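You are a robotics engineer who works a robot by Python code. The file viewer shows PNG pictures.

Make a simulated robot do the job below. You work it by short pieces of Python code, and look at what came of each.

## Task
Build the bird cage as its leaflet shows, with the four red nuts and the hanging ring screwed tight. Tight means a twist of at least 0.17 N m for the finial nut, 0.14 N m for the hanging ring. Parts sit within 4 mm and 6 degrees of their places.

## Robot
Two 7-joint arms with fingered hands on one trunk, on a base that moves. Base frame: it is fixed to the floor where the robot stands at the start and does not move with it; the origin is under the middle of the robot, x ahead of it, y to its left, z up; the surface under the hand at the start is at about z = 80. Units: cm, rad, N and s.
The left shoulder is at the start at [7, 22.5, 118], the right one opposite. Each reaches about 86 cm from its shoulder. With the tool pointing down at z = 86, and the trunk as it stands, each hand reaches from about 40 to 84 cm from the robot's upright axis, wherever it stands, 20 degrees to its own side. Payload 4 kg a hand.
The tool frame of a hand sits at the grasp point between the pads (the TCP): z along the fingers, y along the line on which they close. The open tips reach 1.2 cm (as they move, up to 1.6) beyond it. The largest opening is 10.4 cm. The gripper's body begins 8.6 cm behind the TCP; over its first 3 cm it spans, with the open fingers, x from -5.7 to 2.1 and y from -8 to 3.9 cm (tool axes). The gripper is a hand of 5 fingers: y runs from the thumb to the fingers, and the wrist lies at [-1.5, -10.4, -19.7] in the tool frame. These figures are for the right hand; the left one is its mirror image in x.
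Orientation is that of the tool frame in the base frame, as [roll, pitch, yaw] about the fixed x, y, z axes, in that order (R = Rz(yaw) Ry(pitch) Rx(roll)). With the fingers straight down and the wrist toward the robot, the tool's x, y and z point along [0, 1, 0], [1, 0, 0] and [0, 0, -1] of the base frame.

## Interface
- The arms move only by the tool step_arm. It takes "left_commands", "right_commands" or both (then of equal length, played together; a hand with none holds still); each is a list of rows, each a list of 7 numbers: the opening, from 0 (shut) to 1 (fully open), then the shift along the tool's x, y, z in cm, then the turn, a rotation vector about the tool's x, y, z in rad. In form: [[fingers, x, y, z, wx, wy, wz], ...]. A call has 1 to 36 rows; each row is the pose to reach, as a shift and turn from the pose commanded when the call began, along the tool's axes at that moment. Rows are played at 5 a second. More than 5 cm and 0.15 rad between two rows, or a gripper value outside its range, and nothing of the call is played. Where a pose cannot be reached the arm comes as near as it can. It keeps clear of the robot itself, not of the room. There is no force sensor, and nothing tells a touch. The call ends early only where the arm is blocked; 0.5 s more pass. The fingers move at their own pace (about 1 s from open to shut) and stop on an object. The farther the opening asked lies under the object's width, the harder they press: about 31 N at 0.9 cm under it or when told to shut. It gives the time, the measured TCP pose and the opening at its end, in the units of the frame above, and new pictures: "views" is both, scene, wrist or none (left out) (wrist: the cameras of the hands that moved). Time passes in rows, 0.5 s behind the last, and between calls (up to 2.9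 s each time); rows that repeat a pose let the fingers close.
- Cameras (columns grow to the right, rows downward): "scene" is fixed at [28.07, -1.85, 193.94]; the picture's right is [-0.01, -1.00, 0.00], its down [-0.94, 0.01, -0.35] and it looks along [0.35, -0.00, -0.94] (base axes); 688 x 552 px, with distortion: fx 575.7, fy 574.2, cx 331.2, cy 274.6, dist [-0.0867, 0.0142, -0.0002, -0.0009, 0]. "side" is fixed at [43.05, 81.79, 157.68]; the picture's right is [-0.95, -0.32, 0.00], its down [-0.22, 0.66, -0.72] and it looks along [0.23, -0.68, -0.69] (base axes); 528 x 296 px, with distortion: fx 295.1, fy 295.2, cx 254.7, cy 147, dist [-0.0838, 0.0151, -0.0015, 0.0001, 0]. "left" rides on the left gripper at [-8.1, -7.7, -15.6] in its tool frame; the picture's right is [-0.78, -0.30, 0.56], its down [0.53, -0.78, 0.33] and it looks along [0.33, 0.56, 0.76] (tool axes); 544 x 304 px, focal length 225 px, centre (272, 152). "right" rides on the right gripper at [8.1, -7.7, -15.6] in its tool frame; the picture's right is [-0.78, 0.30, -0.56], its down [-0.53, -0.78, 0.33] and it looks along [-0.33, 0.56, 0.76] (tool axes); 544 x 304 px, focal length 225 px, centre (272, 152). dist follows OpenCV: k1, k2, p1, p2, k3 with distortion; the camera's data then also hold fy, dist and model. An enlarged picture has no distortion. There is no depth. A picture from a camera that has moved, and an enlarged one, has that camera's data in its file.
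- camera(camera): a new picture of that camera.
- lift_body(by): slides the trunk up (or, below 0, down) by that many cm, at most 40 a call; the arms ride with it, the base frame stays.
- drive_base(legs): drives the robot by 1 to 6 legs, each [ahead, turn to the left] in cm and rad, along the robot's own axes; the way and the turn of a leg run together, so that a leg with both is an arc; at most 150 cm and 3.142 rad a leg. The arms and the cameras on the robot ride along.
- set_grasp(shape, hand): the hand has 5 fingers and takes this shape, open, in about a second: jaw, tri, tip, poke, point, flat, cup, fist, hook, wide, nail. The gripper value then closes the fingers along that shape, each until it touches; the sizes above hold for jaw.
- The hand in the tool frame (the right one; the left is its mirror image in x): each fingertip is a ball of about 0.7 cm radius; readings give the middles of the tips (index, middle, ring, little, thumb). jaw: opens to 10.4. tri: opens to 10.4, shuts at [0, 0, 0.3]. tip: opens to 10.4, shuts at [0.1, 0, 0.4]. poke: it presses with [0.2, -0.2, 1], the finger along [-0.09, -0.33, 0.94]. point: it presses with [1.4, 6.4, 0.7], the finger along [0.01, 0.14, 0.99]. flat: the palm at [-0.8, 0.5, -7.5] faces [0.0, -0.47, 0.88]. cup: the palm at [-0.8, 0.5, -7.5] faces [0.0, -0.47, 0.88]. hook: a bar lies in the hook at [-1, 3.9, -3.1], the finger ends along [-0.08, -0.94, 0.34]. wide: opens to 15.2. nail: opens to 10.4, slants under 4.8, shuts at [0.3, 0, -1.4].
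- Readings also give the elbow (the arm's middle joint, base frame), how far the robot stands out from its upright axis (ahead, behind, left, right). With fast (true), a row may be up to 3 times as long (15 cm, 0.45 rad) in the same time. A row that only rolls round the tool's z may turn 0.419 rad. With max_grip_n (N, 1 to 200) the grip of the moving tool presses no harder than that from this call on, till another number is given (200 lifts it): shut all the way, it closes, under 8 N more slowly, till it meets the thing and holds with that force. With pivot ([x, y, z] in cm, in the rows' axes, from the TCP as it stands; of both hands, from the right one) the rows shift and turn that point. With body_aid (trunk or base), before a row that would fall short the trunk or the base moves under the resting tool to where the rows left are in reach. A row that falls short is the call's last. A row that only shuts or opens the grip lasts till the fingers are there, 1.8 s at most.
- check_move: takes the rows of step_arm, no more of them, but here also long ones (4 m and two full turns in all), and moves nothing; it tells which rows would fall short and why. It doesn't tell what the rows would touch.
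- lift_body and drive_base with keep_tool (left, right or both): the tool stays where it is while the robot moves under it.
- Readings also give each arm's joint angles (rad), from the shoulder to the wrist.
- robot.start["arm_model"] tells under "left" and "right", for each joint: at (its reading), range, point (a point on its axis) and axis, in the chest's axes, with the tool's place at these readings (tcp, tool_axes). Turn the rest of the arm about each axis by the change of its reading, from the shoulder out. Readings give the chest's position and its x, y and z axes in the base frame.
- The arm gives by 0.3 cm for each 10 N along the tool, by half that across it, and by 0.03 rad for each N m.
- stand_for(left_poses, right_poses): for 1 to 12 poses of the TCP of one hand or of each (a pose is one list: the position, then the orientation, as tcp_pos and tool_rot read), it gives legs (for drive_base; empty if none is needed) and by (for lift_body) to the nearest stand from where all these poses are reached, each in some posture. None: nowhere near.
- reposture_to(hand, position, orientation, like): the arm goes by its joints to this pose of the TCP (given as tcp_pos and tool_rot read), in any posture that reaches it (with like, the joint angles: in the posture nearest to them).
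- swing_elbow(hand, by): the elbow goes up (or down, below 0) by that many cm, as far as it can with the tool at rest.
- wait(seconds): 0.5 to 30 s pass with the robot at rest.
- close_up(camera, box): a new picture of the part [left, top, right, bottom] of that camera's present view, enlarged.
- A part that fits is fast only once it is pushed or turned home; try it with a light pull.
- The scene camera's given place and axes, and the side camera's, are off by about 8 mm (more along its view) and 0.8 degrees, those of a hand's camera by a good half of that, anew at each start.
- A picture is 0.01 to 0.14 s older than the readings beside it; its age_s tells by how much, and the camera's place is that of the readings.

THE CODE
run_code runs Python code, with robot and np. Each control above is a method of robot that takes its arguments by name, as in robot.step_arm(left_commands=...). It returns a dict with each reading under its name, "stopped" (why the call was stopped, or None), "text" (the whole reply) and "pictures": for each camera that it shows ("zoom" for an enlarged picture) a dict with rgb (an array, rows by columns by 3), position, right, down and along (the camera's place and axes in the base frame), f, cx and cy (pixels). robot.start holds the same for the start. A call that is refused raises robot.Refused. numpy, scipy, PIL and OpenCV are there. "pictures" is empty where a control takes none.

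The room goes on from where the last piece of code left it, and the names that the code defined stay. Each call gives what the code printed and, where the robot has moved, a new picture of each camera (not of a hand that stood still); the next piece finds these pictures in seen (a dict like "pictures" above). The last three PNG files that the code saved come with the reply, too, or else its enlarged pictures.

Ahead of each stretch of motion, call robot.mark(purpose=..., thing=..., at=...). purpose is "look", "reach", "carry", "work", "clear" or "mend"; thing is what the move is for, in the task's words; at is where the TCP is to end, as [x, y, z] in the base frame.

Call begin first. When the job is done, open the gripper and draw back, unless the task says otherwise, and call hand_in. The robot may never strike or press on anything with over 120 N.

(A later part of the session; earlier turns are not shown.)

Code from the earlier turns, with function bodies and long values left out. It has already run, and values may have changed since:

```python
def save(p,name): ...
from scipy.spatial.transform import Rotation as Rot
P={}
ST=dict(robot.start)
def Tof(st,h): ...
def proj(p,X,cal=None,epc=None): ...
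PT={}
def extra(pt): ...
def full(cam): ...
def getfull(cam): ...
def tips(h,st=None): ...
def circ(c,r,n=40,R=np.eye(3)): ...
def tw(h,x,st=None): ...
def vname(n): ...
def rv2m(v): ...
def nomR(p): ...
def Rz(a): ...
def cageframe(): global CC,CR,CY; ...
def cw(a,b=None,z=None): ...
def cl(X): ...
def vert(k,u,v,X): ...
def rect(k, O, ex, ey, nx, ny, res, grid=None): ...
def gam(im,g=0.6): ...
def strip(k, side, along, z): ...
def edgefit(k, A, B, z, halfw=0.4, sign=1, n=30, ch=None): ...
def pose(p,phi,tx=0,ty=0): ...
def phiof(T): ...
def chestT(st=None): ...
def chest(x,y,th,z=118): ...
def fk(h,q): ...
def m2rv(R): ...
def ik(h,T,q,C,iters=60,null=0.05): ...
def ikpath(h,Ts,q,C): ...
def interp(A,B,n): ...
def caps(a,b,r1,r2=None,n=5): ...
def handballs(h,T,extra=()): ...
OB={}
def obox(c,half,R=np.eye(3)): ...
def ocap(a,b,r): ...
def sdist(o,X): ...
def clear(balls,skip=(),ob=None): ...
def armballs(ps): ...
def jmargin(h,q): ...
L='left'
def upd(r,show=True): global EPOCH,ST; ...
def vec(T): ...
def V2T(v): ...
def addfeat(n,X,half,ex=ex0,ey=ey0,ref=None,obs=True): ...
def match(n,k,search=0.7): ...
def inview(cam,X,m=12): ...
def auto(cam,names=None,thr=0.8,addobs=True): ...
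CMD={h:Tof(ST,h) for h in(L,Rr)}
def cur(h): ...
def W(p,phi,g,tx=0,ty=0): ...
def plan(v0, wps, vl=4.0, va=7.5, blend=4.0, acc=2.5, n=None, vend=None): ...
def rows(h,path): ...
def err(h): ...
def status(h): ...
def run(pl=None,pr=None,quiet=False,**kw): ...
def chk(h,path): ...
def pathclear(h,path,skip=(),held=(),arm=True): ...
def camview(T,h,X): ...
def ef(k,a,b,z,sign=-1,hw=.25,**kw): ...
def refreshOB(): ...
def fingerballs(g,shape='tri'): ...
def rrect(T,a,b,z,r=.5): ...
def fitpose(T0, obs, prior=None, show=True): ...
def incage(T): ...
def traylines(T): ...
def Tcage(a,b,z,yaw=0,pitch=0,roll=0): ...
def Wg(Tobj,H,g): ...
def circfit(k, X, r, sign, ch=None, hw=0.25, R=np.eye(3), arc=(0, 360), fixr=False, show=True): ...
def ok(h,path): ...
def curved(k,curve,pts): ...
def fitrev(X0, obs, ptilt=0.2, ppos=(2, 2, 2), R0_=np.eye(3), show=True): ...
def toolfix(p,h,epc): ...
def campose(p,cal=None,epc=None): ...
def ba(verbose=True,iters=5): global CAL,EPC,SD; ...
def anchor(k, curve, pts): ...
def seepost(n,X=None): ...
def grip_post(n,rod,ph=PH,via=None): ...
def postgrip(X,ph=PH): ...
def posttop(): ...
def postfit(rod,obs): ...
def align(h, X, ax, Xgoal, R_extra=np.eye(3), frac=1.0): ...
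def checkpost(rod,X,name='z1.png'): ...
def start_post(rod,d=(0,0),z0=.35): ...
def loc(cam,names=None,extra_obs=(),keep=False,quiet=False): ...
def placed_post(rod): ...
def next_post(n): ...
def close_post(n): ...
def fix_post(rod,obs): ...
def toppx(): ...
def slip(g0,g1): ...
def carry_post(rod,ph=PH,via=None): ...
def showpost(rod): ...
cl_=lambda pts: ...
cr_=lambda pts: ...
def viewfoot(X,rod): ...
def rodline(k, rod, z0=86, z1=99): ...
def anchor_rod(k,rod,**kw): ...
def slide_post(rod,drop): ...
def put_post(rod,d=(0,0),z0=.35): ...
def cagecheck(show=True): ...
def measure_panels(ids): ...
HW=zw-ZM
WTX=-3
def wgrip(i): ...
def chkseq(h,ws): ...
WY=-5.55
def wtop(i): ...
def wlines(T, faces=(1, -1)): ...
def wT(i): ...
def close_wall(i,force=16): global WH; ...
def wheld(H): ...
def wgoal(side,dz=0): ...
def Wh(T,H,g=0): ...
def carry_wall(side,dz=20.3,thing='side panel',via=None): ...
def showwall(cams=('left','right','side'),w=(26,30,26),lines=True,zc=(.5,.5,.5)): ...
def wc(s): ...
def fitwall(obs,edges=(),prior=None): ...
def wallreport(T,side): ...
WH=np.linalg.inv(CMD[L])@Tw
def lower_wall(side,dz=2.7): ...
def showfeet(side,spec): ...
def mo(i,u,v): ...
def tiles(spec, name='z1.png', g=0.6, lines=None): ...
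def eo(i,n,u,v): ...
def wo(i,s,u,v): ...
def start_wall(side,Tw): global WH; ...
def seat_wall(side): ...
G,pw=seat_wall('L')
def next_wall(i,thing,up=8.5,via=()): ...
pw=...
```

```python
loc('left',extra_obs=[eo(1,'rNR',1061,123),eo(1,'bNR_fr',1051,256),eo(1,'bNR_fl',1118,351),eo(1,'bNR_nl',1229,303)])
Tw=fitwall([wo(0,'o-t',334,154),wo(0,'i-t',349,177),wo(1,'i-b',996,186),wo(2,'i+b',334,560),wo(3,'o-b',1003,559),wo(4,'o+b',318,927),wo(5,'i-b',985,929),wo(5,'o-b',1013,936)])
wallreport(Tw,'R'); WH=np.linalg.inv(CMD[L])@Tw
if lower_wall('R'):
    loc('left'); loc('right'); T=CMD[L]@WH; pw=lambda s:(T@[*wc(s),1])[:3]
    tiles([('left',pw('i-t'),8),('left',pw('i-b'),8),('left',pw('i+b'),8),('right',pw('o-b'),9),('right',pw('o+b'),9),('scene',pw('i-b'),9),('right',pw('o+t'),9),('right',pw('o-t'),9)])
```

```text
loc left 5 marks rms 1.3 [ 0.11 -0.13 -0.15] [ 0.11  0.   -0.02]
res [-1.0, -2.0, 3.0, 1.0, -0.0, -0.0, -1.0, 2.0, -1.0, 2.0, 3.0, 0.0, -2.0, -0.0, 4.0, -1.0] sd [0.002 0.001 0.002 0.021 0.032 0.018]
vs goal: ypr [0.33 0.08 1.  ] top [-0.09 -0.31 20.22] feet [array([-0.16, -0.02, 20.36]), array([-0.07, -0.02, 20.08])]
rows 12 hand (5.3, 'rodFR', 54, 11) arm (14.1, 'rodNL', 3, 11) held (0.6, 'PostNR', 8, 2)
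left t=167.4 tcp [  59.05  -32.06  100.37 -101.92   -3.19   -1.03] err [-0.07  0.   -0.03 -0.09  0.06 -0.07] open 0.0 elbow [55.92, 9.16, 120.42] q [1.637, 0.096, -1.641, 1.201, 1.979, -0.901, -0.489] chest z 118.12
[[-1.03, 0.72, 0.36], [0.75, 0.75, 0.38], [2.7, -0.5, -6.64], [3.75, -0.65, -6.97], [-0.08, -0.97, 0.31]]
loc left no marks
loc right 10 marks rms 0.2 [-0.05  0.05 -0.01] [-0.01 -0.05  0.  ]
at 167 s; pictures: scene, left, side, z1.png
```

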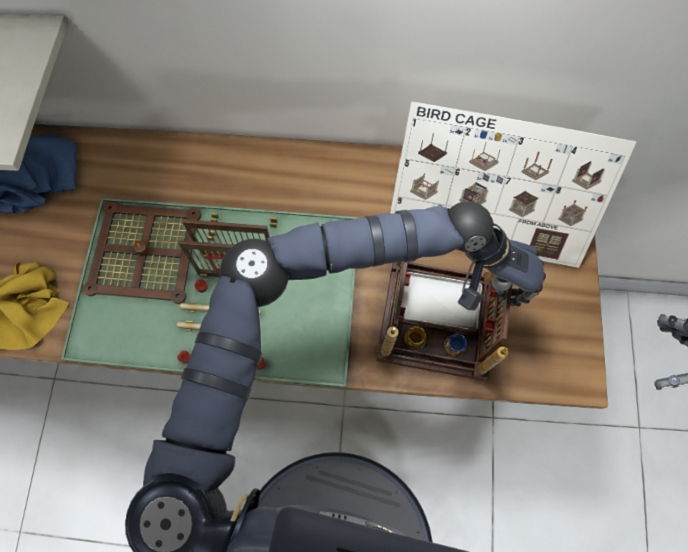

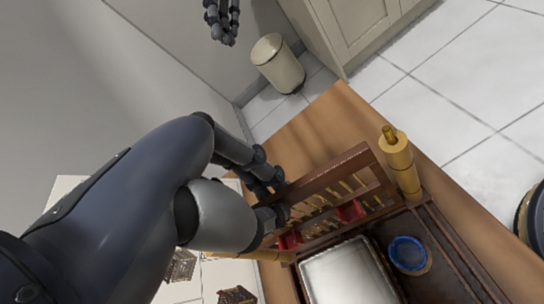

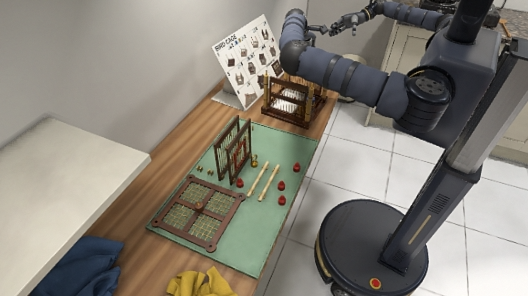

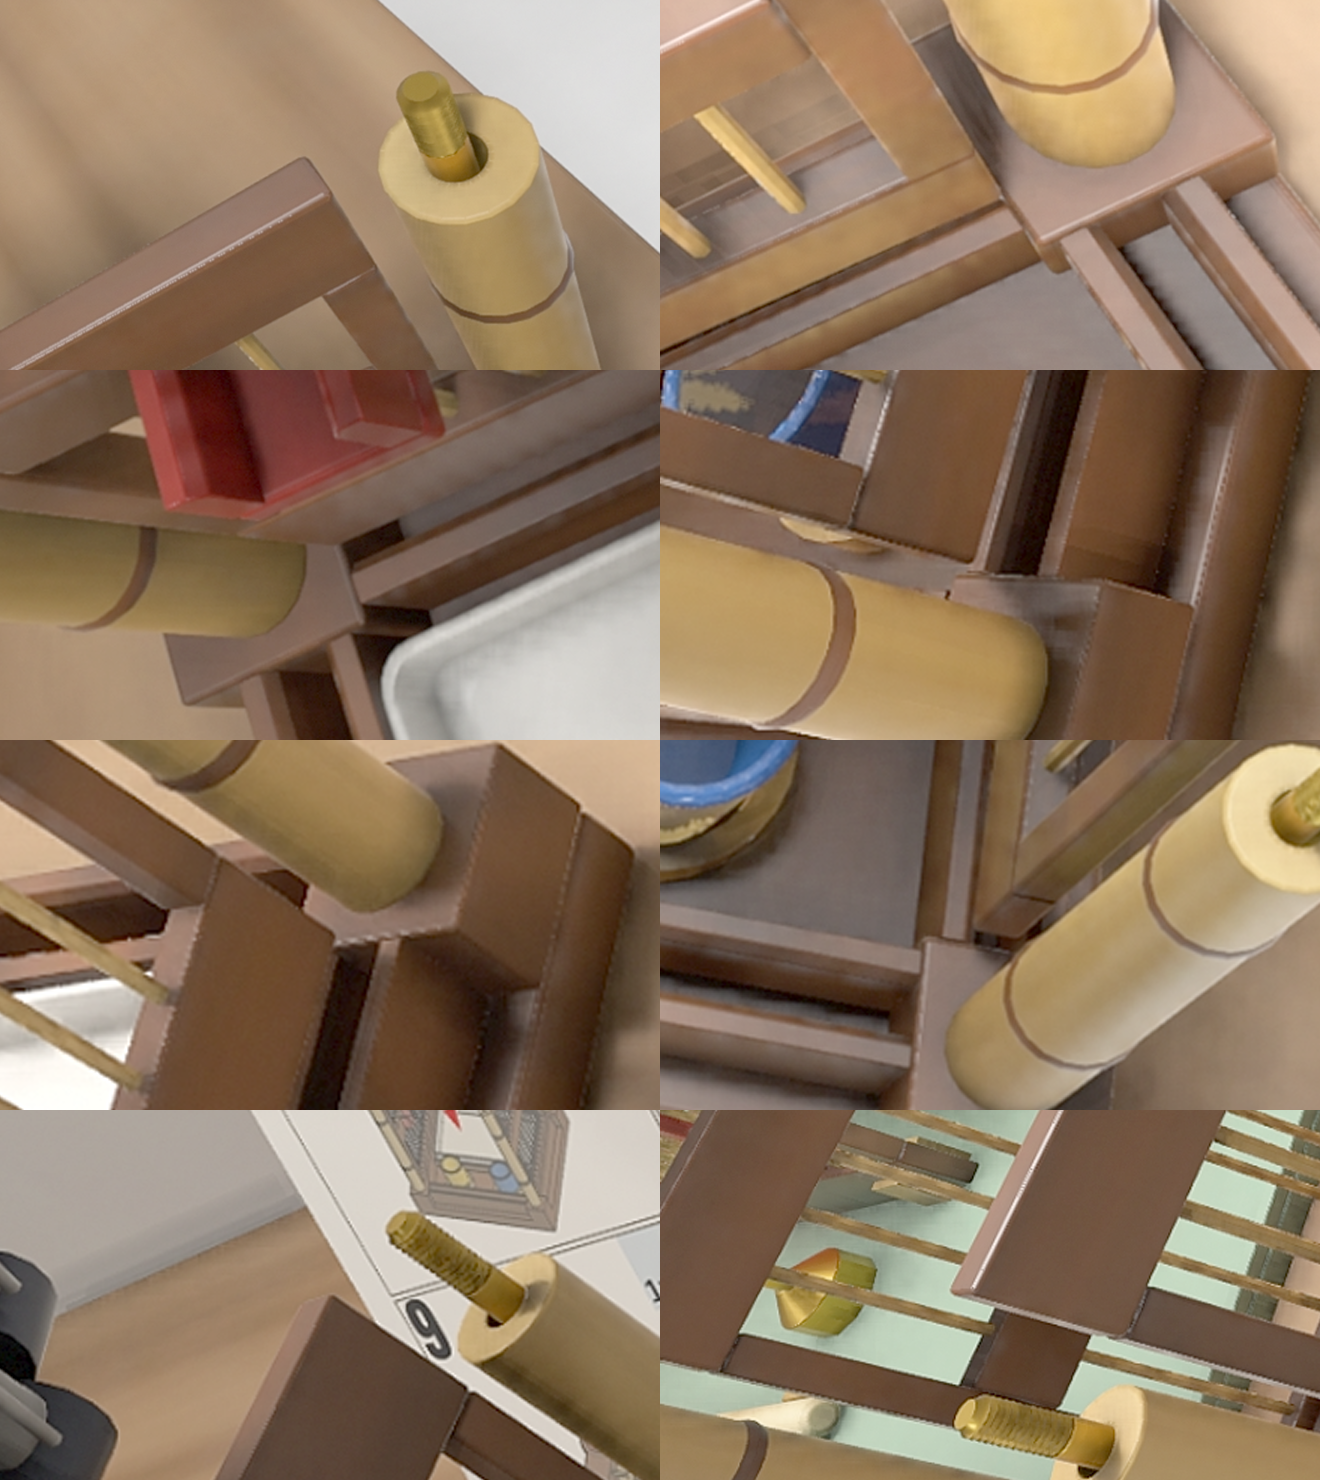

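```python
loc('left',extra_obs=[eo(0,'rNR',424,91),eo(1,'bNR_fl',1038,246),eo(1,'bNR_nl',1275,137),eo(2,'bFR_nl',363,617),eo(2,'bFR_fl',184,705)])
print([ (proj(k,X)-uv).round(1) for k,X,uv in (eo(3,'bNR_fr',1101,581),eo(4,'bFR_nr',457,929),eo(4,'bFR_fr',497,744))])
Tw=fitwall([wo(0,'o-t',303,156),wo(0,'i-t',331,194),wo(1,'i-b',1002,199),wo(2,'i+b',325,546),wo(3,'o-b',976,563),wo(4,'o+b',335,936),wo(5,'i-b',976,929),wo(5,'o-b',1016,938),wo(6,'o+t',331,1294),wo(7,'o-t',970,1297),wo(7,'i-t',952,1290)])
wallreport(Tw,'R')
T,pw=start_wall('R',Tw)
tiles([('left',pw('i-b')+[0,0,1],8),('left',pw('i+b')+[0,0,1],8),('right',pw('o-t'),10),('right',pw('o+t'),10)],lines=wlines(T))
```

```text
loc left 5 marks rms 0.9 [ 0.09 -0.01  0.03] [-0.06  0.   -0.03]
[array([0.9, 0.4]), array([-5.2, -1.4]), array([ 0.1, -2.5])]
res [2.0, -1.0, 1.0, 2.0, 0.0, -4.0, 4.0, -1.0, -5.0, -1.0, -3.0, -4.0, -1.0, -2.0, 4.0, -2.0, 3.0, 0.0, 5.0, -3.0, -1.0, 4.0] sd [0.001 0.001 0.001 0.013 0.017 0.014]
vs goal: ypr [-1.07  0.07 -0.36] top [-0.07  0.    2.74] feet [array([ 0.06, -0.1 ,  2.69]), array([-0.24, -0.1 ,  2.8 ])]
left t=169.4 tcp [  58.69  -32.13   98.9  -100.94   -3.36   -0.34] err [-0.42 -0.01  0.54 -0.25 -0.25 -0.16] open 0.01 elbow [56.2, 9.35, 119.99] q [1.618, 0.098, -1.658, 1.222, 1.943, -0.859, -0.457] chest z 118.29
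[[-1.0, 0.66, 0.49], [0.78, 0.67, 0.3], [2.7, -0.5, -6.64], [3.75, -0.65, -6.97], [-0.08, -0.97, 0.31]]
loc left no marks
at 169 s; pictures: scene, left, side, z1.png
```

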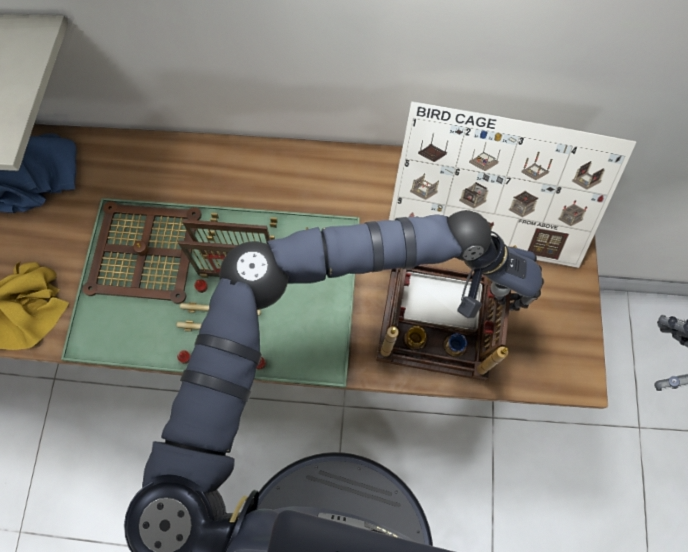

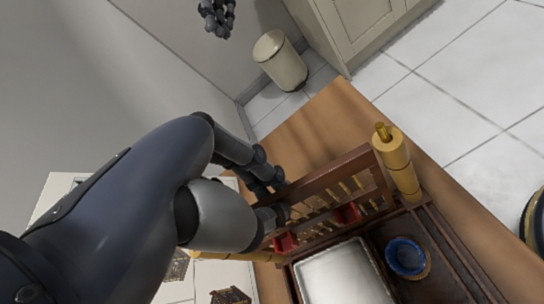

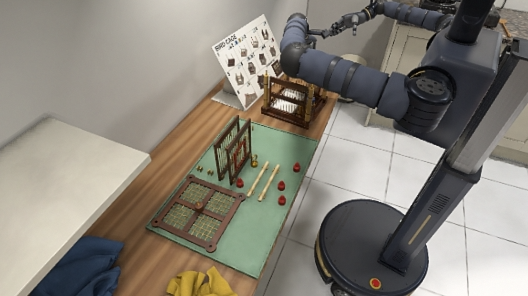

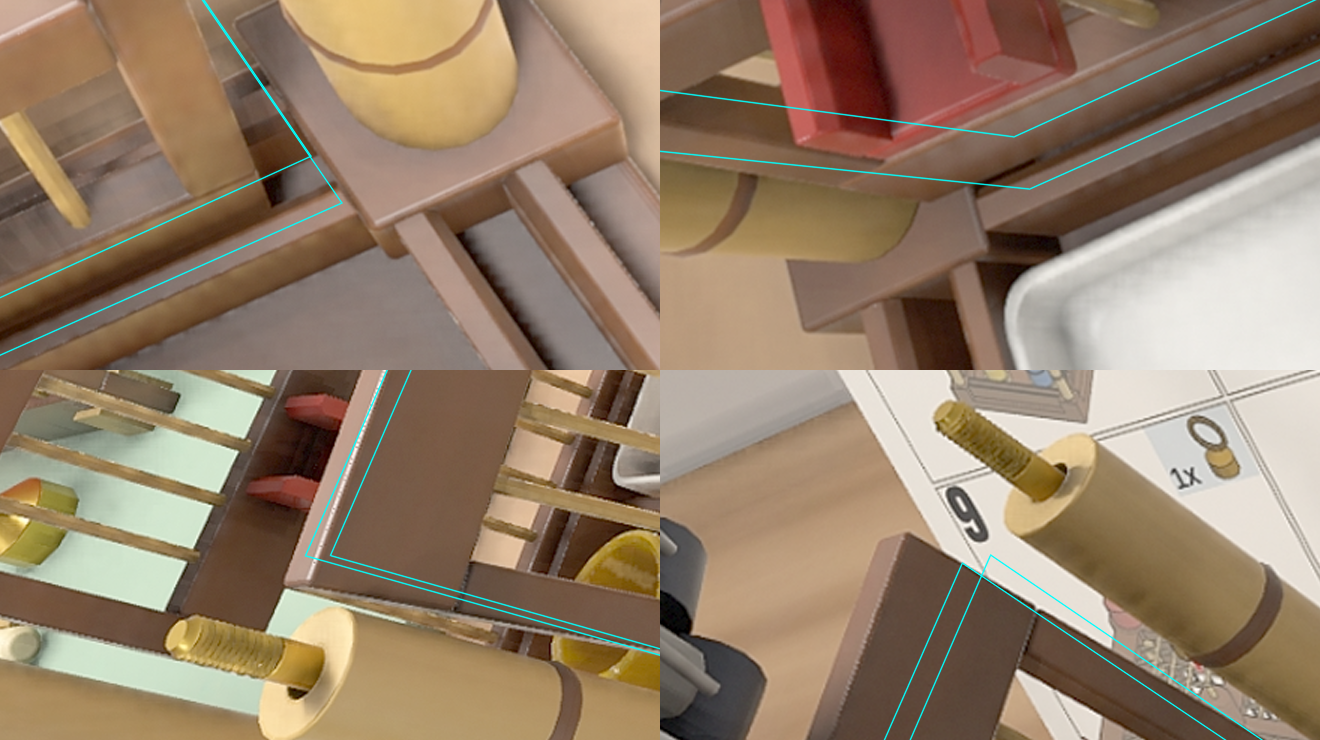

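```python
print(cur(L), WH)
```

```text
[  59.112  -32.122   98.356 -100.777   -3.159   -0.633    0.   ] [[-0.013  1.    -0.011 -0.309]
 [ 0.998  0.014  0.055 -0.125]
 [ 0.055 -0.01  -0.998 -0.618]
 [ 0.     0.     0.     1.   ]]
at 169 s; pictures: none, as the robot has not moved
```

```python
T=CMD[L]@WH; pw=lambda s:(T@[*wc(s),1])[:3]
print({s:pw(s).round(2) for s in ['o+b','o-b','i+b','i-b','o+t','o-t']})
print(ST['left_fingertips'], err(L) if callable(err) else None)
tiles([('right',pw('o+b'),7),('right',pw('o-b'),7),('scene',pw('o+b'),12),('scene',pw('o-b'),12),('left',pw('i+b'),10),('left',pw('i-b'),10)],lines=wlines(T))
for c in ['left','right','scene','side']:
    p=getfull(c)
from PIL import Image
a=getfull('left')['rgb']; b=getfull('right')['rgb']
save(np.vstack([np.array(Image.fromarray(gam(a,.7)).resize((1088,608))),np.array(Image.fromarray(gam(b,.7)).resize((1088,608)))]),'z2.png')
```

```text
{'o+b': array([ 66.58, -33.81,  82.13]), 'o-b': array([ 50.98, -30.64,  82.13]), 'i+b': array([ 66.71, -33.18,  82.13]), 'i-b': array([ 51.11, -30.01,  82.13]), 'o+t': array([ 66.58, -33.81,  98.97]), 'o-t': array([ 50.98, -30.64,  98.97])}
[[-1.0, 0.66, 0.49], [0.78, 0.67, 0.3], [2.7, -0.5, -6.64], [3.75, -0.65, -6.97], [-0.08, -0.97, 0.31]] [-0.422 -0.008  0.544 -0.249 -0.247 -0.165]
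at 169 s; pictures: z1.png, z2.png
```

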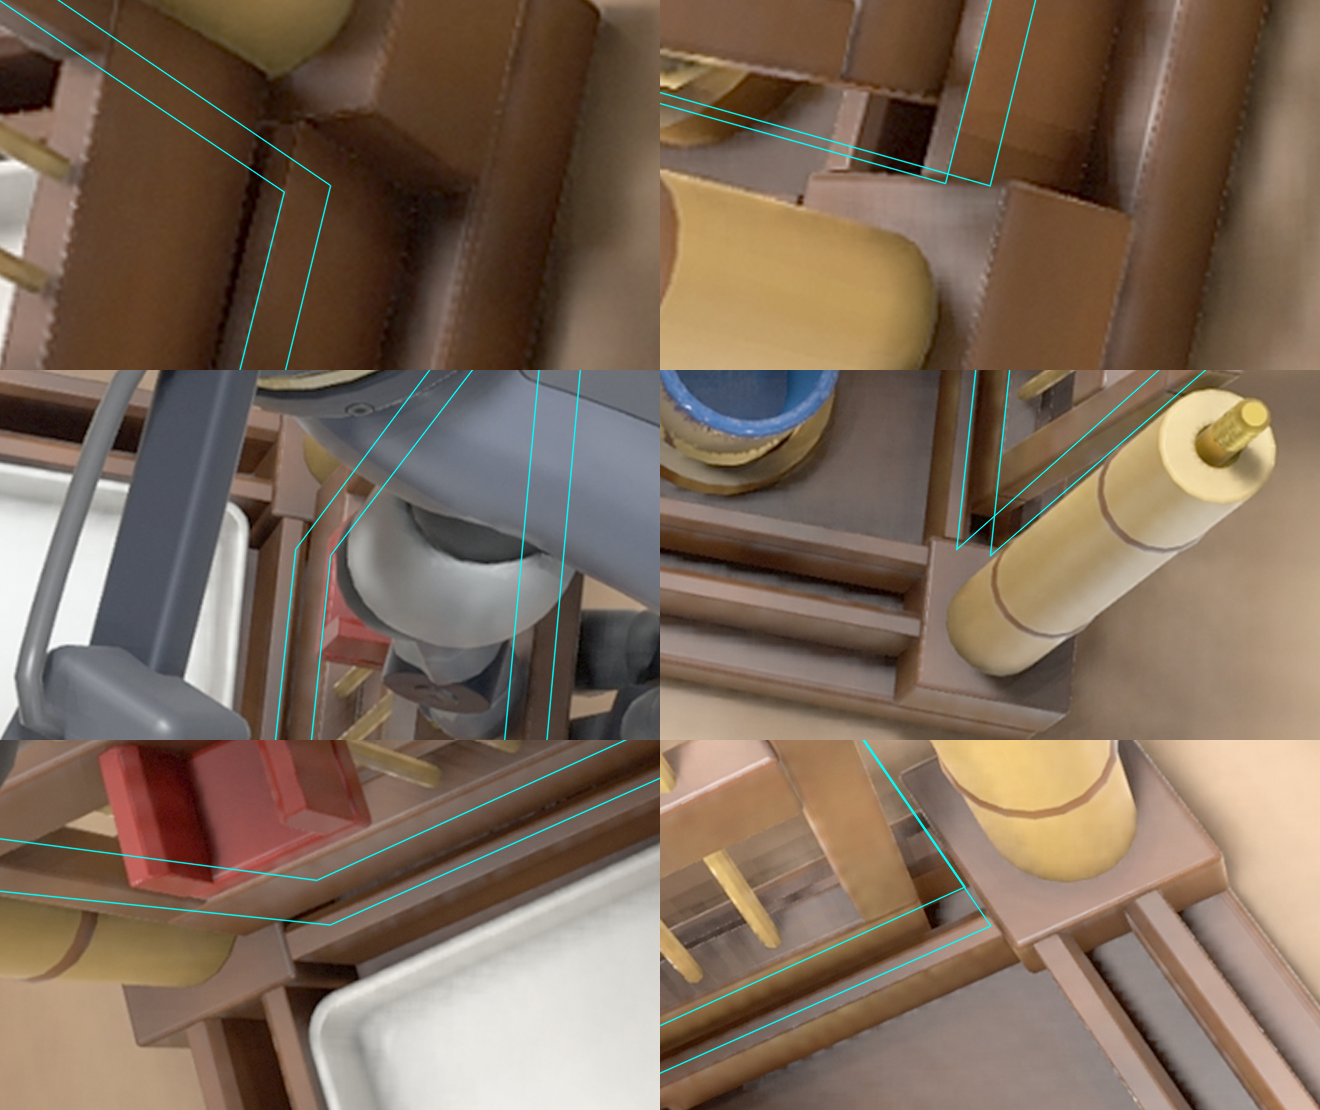

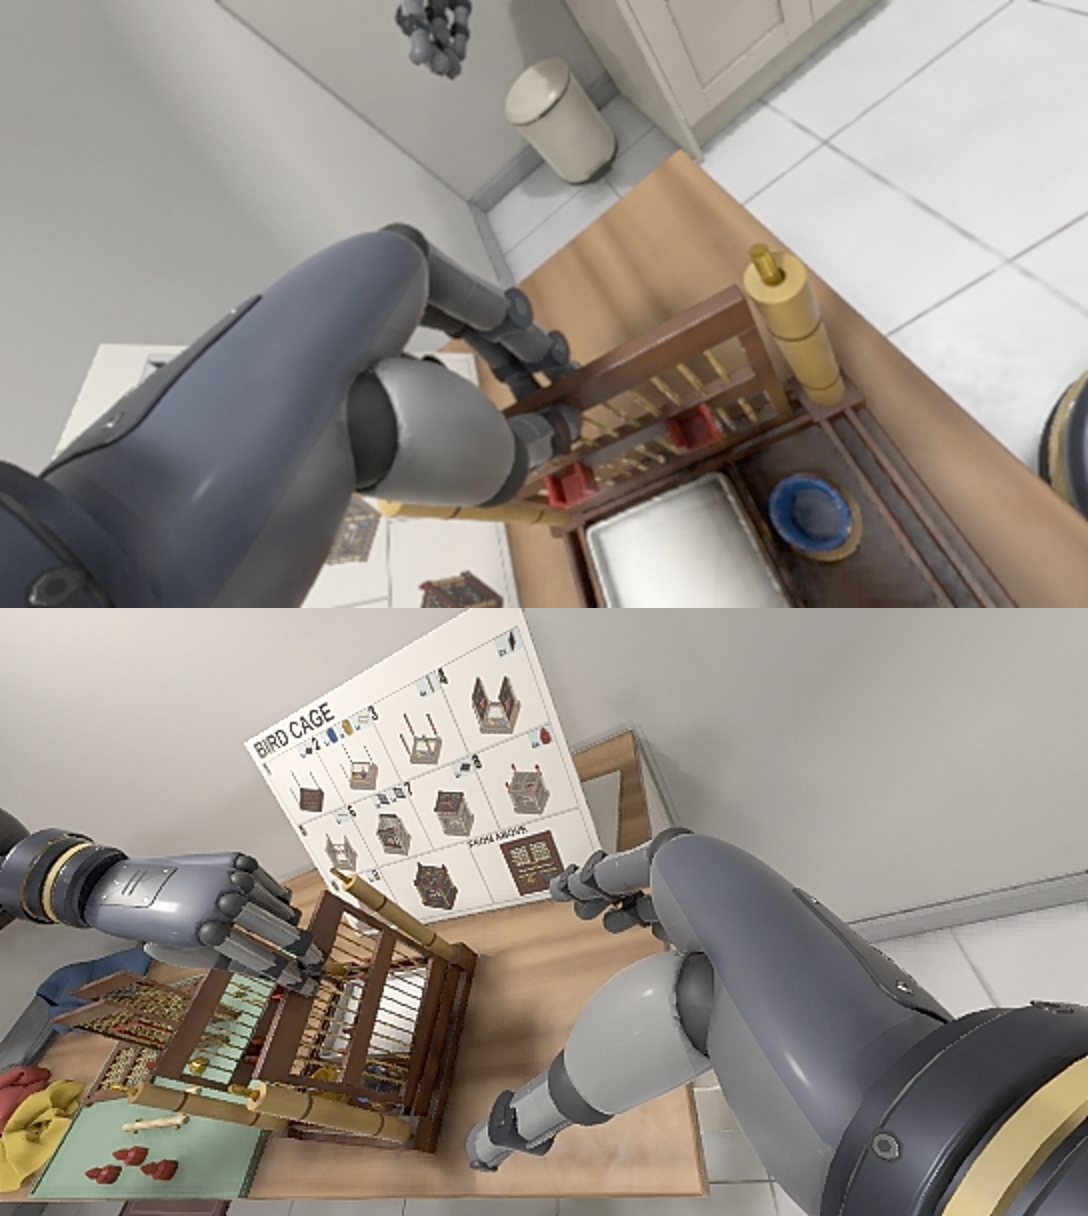

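```python
tiles([('right',pw('o+t'),7),('right',pw('o-t'),7),('left',pw('i-t'),7),('scene',pw('o-t'),10),('right',pw('o+b')+[0,0,1],7),('left',pw('i-b')+[0,0,1],9)],lines=[])
```

```text
at 169 s; pictures: z1.png
```

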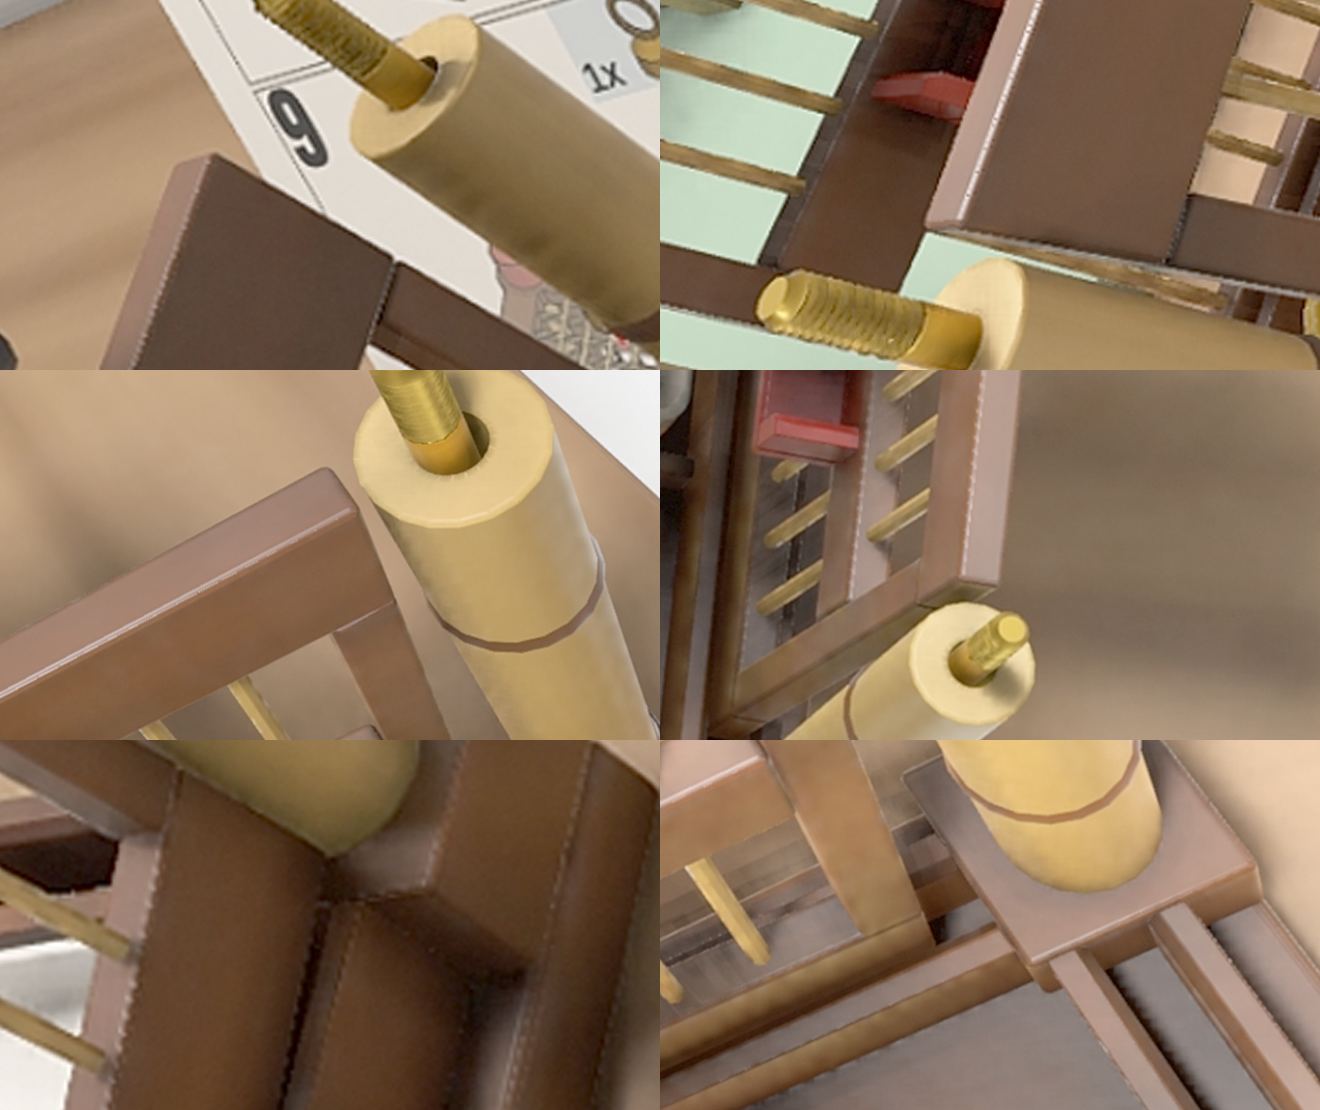

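```python
obs=[wo(0,'o+t',216,155),wo(0,'i+t',178,165),wo(1,'o-t',962,228),wo(1,'i-t',928,222),wo(2,'i-t',356,512),wo(2,'o-t',328,468),wo(3,'o-t',998,586),wo(3,'i-t',962,580),wo(4,'o+b',330,858)]
Tw=fitwall(obs,edges=[('f5','i-t','i-b',[mo(5,935,945),mo(5,920,915)])],prior=[.1,.1,.1,1,1,1])
wallreport(Tw,'R')
pw=lambda s:(Tw@[*wc(s),1])[:3]
print({s:np.round(cl(pw(s)),2) for s in ['o+b','o-b','o+t','o-t']})
Ta=Tof(ST,L); print(np.linalg.inv(Ta)@Tw)
tiles([('right',pw('o+b'),7),('right',pw('o-b'),7),('left',pw('i+b'),8),('left',pw('i-b'),8)],lines=wlines(Tw))
```

```text
res [1.0, -1.0, -1.0, 2.0, 1.0, -3.0, -0.0, 4.0, 4.0, 1.0, -1.0, -1.0, 5.0, -3.0, -2.0, -5.0, 0.0, -6.0, 1.0, 4.0] sd [0.002 0.001 0.002 0.012 0.014 0.01 ]
vs goal: ypr [ 0.42 -0.12  4.01] top [ 0.11 -0.47  1.45] feet [array([0.08, 0.68, 2.05]), array([0.19, 0.72, 0.93])]
{'o+b': array([ 8.65, -9.56, 83.48]), 'o-b': array([-7.23, -9.68, 82.37]), 'o+t': array([  7.47,  -9.53, 100.28]), 'o-t': array([-8.41, -9.65, 99.16])}
[[-0.003  0.997 -0.076 -0.371]
 [ 0.998  0.007  0.056 -0.093]
 [ 0.057 -0.076 -0.996 -0.823]
 [ 0.     0.     0.     1.   ]]
at 169 s; pictures: z1.png
```

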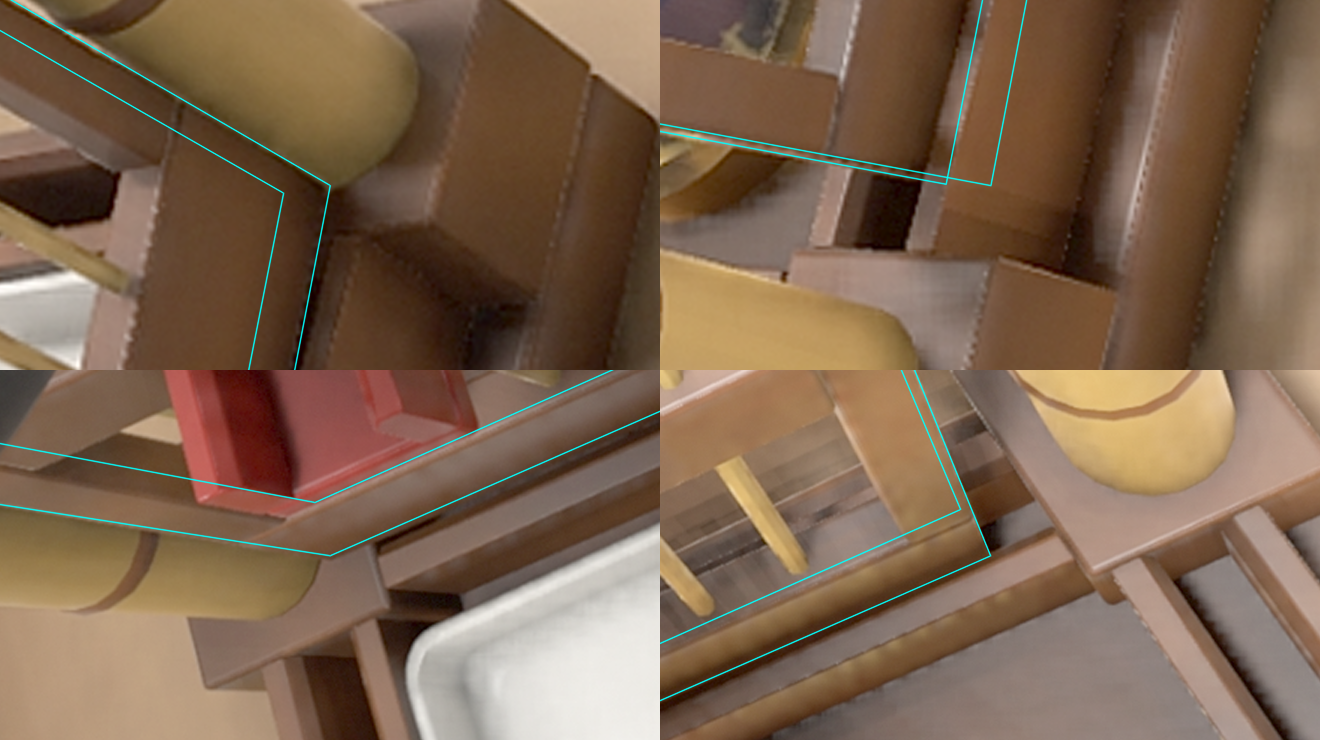

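```python
WH=np.linalg.inv(Ta)@Tw
def wpose(side,dz,y=0,roll=0,x=0):
    G=wgoal(side); D=np.eye(4); D[:3,:3]=Rot.from_euler('x',roll,degrees=True).as_matrix()
    foot=np.array([x,y,-HW+dz]); D[:3,3]=foot-D[:3,:3]@[0,0,-HW]; return G@D
wallreport(wpose('R',2.1,0,1.2),'R')
v1=Wh(wpose('R',1.75,.62,3.8,.08),WH); v2=Wh(wpose('R',2.0,.35,2.6),WH); v3=Wh(wpose('R',2.1,.1,1.4),WH); v4=Wh(wpose('R',2.1,0.0,1.0),WH)
pL=np.array([v1,v2,v3,v4,v4]); print(cur(L),pL.round(2))
if ok(L,pL):
    robot.mark(purpose='mend',thing='side panel',at=list(map(float,v4[:3]))); run(pL); print(ST['left_fingertips']); loc('left'); loc('right')
    T=CMD[L]@WH; pw=lambda s:(T@[*wc(s),1])[:3]
    tiles([('right',pw('o+b'),6),('right',pw('o-b'),6),('left',pw('i-b'),8),('scene',pw('o-b'),9),('right',pw('o+t'),7),('left',pw('i-t'),7)],lines=wlines(T))
```

```text
vs goal: ypr [-0.   0.   1.2] top [ 0.   -0.35  2.1 ] feet [array([ 0.  , -0.  ,  2.27]), array([0.  , 0.  , 1.93])]
[  59.112  -32.122   98.356 -100.777   -3.159   -0.633    0.   ] [[  58.67  -32.1    99.16 -101.36   -3.24   -0.56    0.  ]
 [  58.75  -32.03   99.43 -101.36   -3.24   -1.76    0.  ]
 [  58.83  -32.05   99.53 -101.36   -3.23   -2.96    0.  ]
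 [  58.85  -32.05   99.53 -101.36   -3.23   -3.36    0.  ]
 [  58.85  -32.05   99.53 -101.36   -3.23   -3.36    0.  ]]
left t=170.6 tcp [  58.9   -32.09   99.59 -101.34   -3.3    -3.44] err [ 0.05 -0.04  0.06 -0.05  0.09  0.02] open 0.11 elbow [56.05, 8.81, 119.22] q [1.607, 0.087, -1.623, 1.175, 1.988, -0.922, -0.489] chest z 118.29
[[-1.0, 0.66, 0.49], [0.89, 0.81, 0.47], [2.7, -0.5, -6.64], [3.75, -0.65, -6.97], [-0.08, -0.97, 0.31]]
loc left no marks
loc right 10 marks rms 0.4 [-0.04  0.05 -0.03] [-0.01 -0.01 -0.02]
at 171 s; pictures: scene, left, side, z1.png
```

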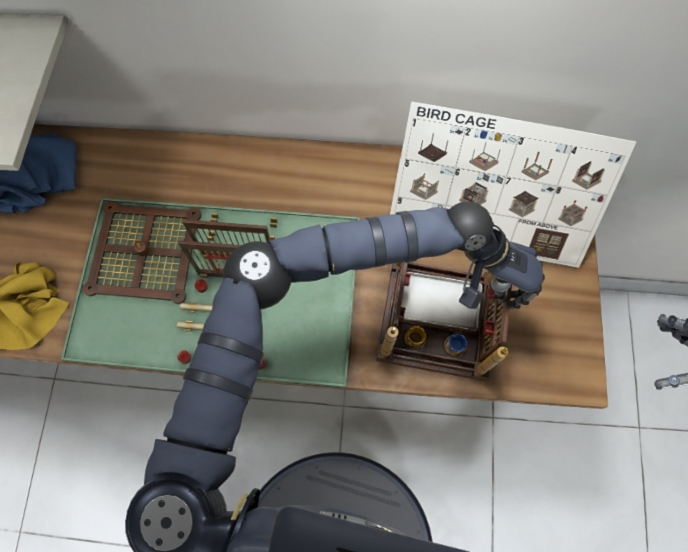

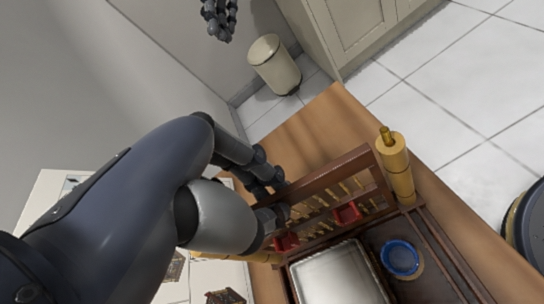

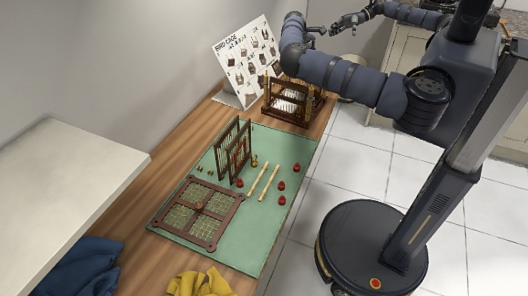

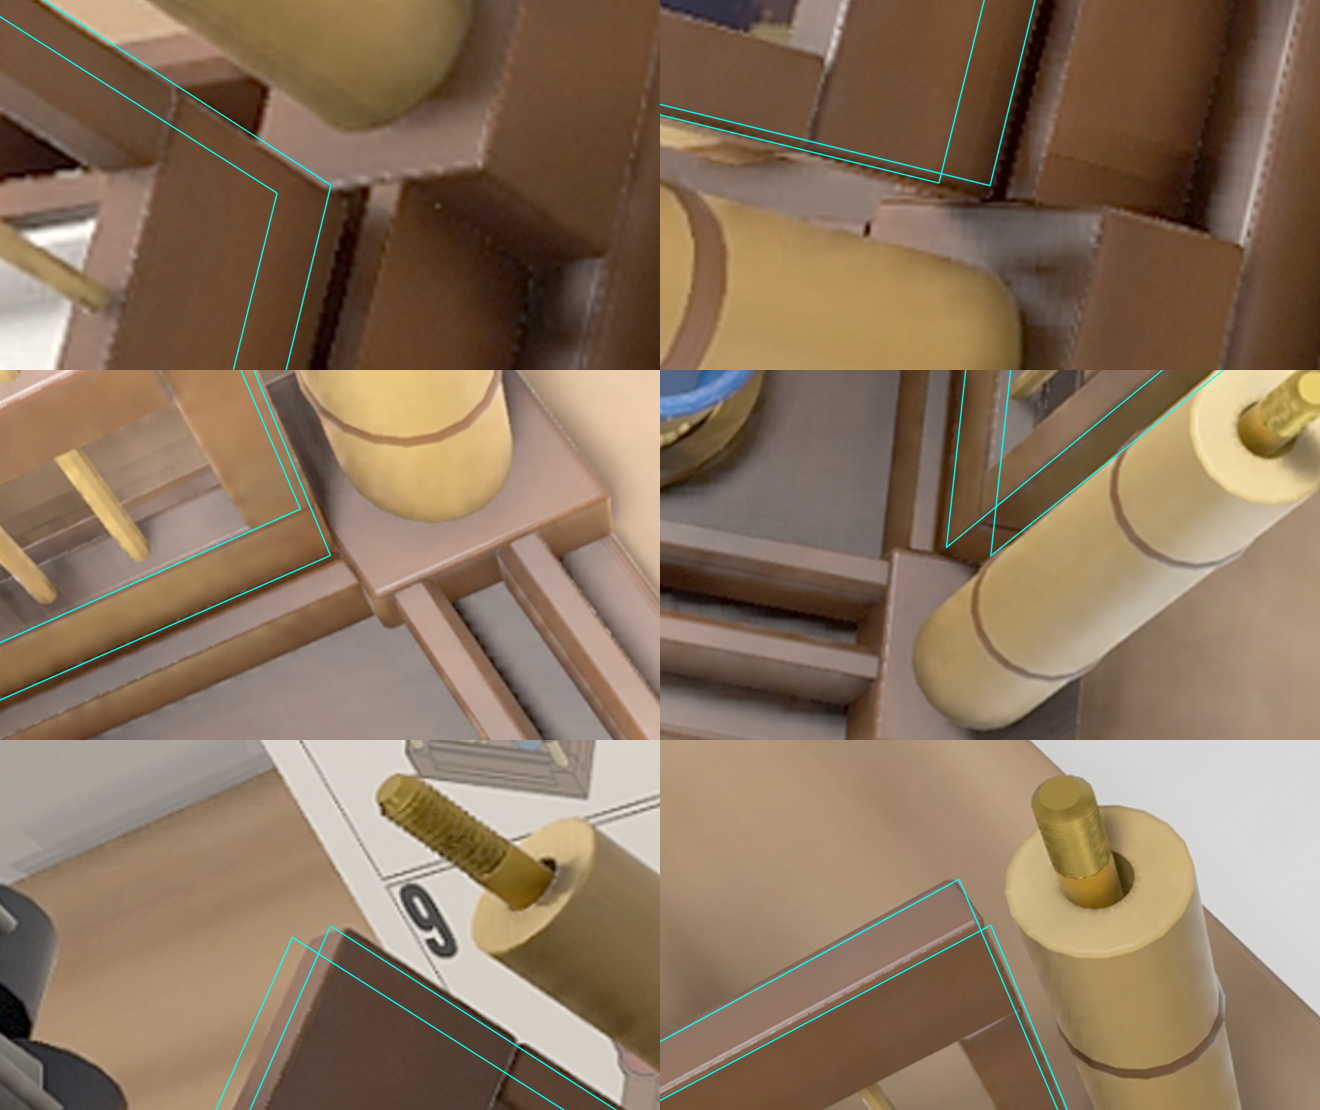

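```python
loc('left',extra_obs=[eo(2,'bNR_fl',378,596),eo(2,'bNR_nl',609,497),eo(5,'rNR',1062,797)])
for o in [eo(0,'bFR_nr',484,167),eo(1,'bNR_fl',882,200),eo(1,'bNR_fr',1108,210),eo(3,'bNR_fl',892,549),eo(4,'rFR',396,790)]:
    print(o[0],(proj(o[0],o[1])-o[2]).round(1))
obs=[wo(0,'o+b',329,188),wo(1,'o-b',990,197),wo(2,'i-b',328,556),wo(4,'o+t',346,927),wo(4,'i+t',311,938),wo(5,'o-t',950,879),wo(5,'i-t',981,922)]
Tw=fitwall(obs); wallreport(Tw,'R')
pw=lambda s:(Tw@[*wc(s),1])[:3]
print({s:np.round(cl(pw(s)),2) for s in ['o+b','o-b','o+t','o-t']})
print({n:np.round(cl(PT[n]),2) for n in ['bFR_nr','bFR_nl','bNR_fl','bNR_fr']})
```

```text
loc left 2 marks rms 0.1 [ 0.01 -0.04 -0.01] [-0.01  0.05 -0.03]
f0 [-6.  0.]
f1 [-3.1 -4.9]
f1 [-3.7 -0.4]
f3 [ 1.4 -2.4]
f4 [-5.1  2.4]
res [5.0, 3.0, 0.0, -11.0, 3.0, 2.0, -1.0, 0.0, -4.0, 0.0, -1.0, -2.0, -1.0, 0.0] sd [0.001 0.001 0.002 0.013 0.015 0.013]
vs goal: ypr [0.   0.44 0.84] top [ 0.06 -0.24  2.  ] feet [array([-0.07,  0.01,  2.12]), array([-0.07,  0.01,  1.88])]
{'o+b': array([ 7.97, -9.41, 83.54]), 'o-b': array([-7.95, -9.41, 83.31]), 'o+t': array([  7.72,  -9.54, 100.38]), 'o-t': array([ -8.2 ,  -9.54, 100.15])}
{'bFR_nr': array([  8.1 , -10.92,  83.36]), 'bFR_nl': array([ 8.09, -8.13, 83.37]), 'bNR_fl': array([-8.08, -8.09, 83.36]), 'bNR_fr': array([ -8.1 , -10.92,  83.36])}
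at 171 s; pictures: 1138_zoom.png, 1139_zoom.png, 1140_zoom.png
```

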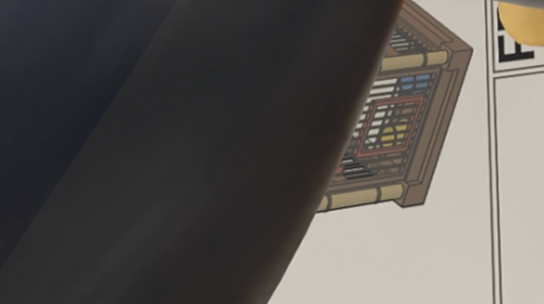

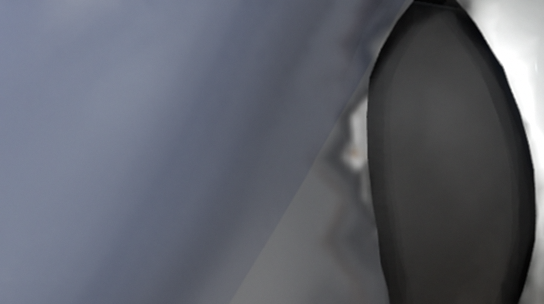

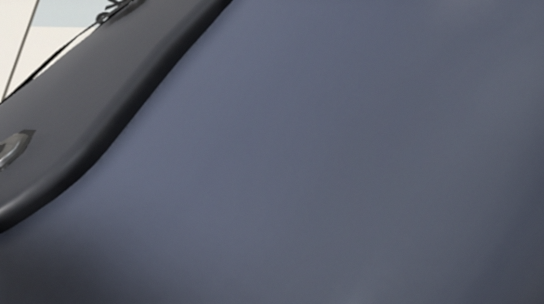

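```python
WH=np.linalg.inv(CMD[L])@Tw
pL=np.array([Wh(wpose('R',dz,y,r),WH) for dz,y,r in [(1.9,0,.9),(1.72,-.01,.9),(1.5,-.02,.8),(1.2,0,.5),(.9,0,.2),(.7,0,0)]]); print(cur(L),pL.round(2))
robot.mark(purpose='carry',thing='side panel',at=list(map(float,Wh(wgoal('R'),WH)[:3]))); run(pL); print(ST['left_fingertips']); loc('right',quiet=True)
T=CMD[L]@WH; pw=lambda s:(T@[*wc(s),1])[:3]
tiles([('right',pw('o+b')+[0,0,1],7),('right',pw('o-b')+[0,0,1],7),('right',pw('o+t'),7),('left',pw('i-t'),7)],lines=wlines(T))
```

```text
[  58.845  -32.052   99.53  -101.359   -3.232   -3.356    0.   ] [[  58.83  -32.     99.43 -101.39   -3.67   -3.29    0.  ]
 [  58.82  -31.99   99.25 -101.39   -3.67   -3.29    0.  ]
 [  58.84  -32.     99.03 -101.39   -3.67   -3.39    0.  ]
 [  58.94  -32.02   98.73 -101.39   -3.67   -3.69    0.  ]
 [  59.02  -32.04   98.43 -101.39   -3.67   -3.99    0.  ]
 [  59.08  -32.05   98.23 -101.39   -3.67   -4.19    0.  ]]
left t=172.3 tcp [  59.14  -32.1    98.05 -101.52   -3.93   -4.07] err [ 0.06 -0.05 -0.18 -0.28 -0.07 -0.11] open 0.13 elbow [55.93, 9.03, 118.63] q [1.592, 0.089, -1.644, 1.161, 2.019, -0.897, -0.525] chest z 118.12
[[-0.75, 0.69, 0.46], [0.89, 0.81, 0.47], [2.7, -0.5, -6.64], [3.75, -0.65, -6.97], [-0.08, -0.97, 0.31]]
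at 172 s; pictures: scene, left, side, z1.png
```

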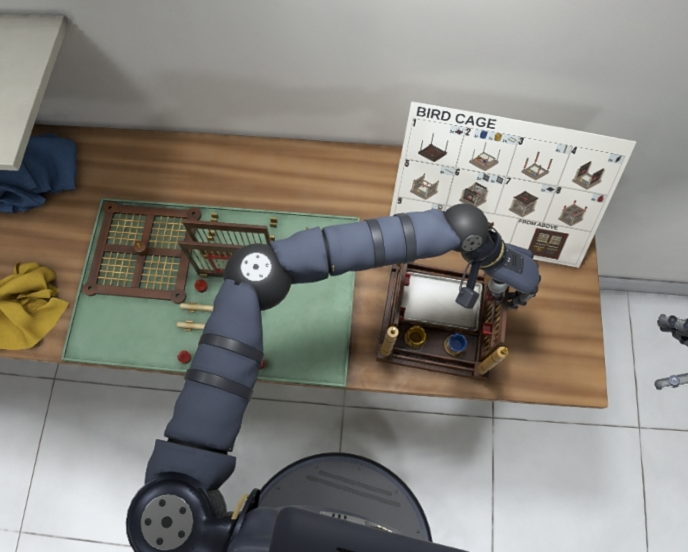

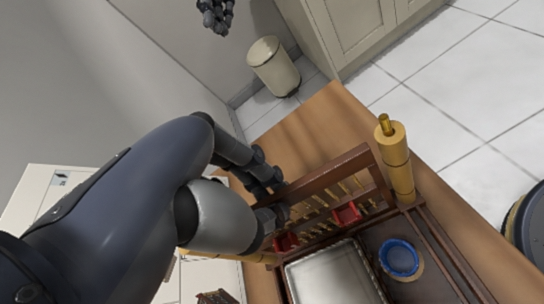

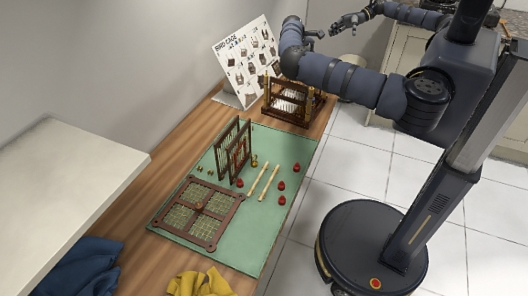

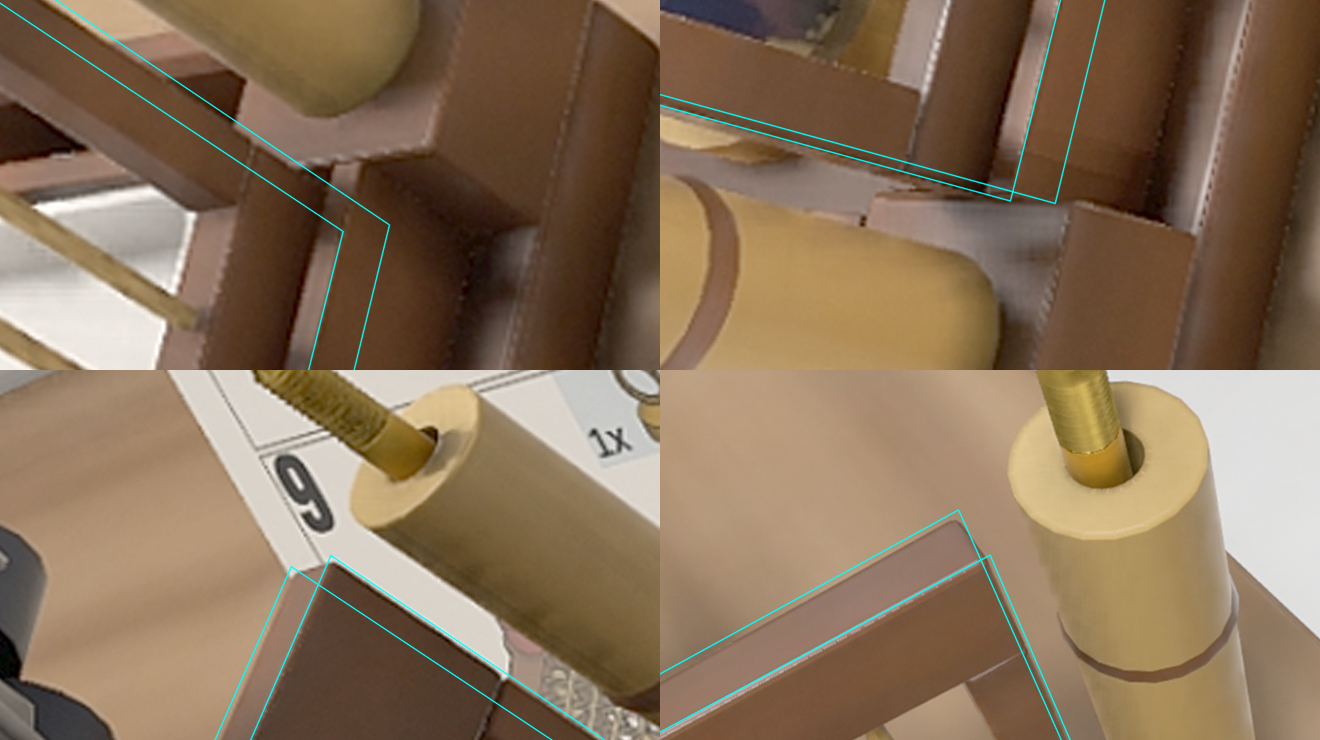

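```python
G,pw=seat_wall('R')
tiles([('right',pw('o+t'),7),('right',pw('o-t'),7),('left',pw('i-t'),7),('scene',pw('o-t'),9)],lines=wlines(G))
print(list(OB))
```

```text
left t=175.0 tcp [  59.07  -31.95   97.25 -101.4    -3.87   -4.18] err [-0.01  0.1  -0.23 -0.2   0.03 -0.  ] open 2.02 elbow [56.18, 8.6, 118.21] q [1.578, 0.087, -1.646, 1.159, 2.011, -0.89, -0.529] chest z 118.12
[[-0.87, 1.73, 0.33], [0.8, 1.73, 0.43], [2.53, -0.71, -5.6], [3.69, -0.81, -6.26], [0.05, -1.84, 0.28]]
loc left no marks
['rodNL', 'rodFL', 'rodFR', 'rodNR', 'w1', 'w2', 'leaf', 'table', 'PostFR', 'PostFL', 'PostNR', 'PostNL', 'WL', 'WR']
at 175 s; pictures: scene, left, side, z1.png
```

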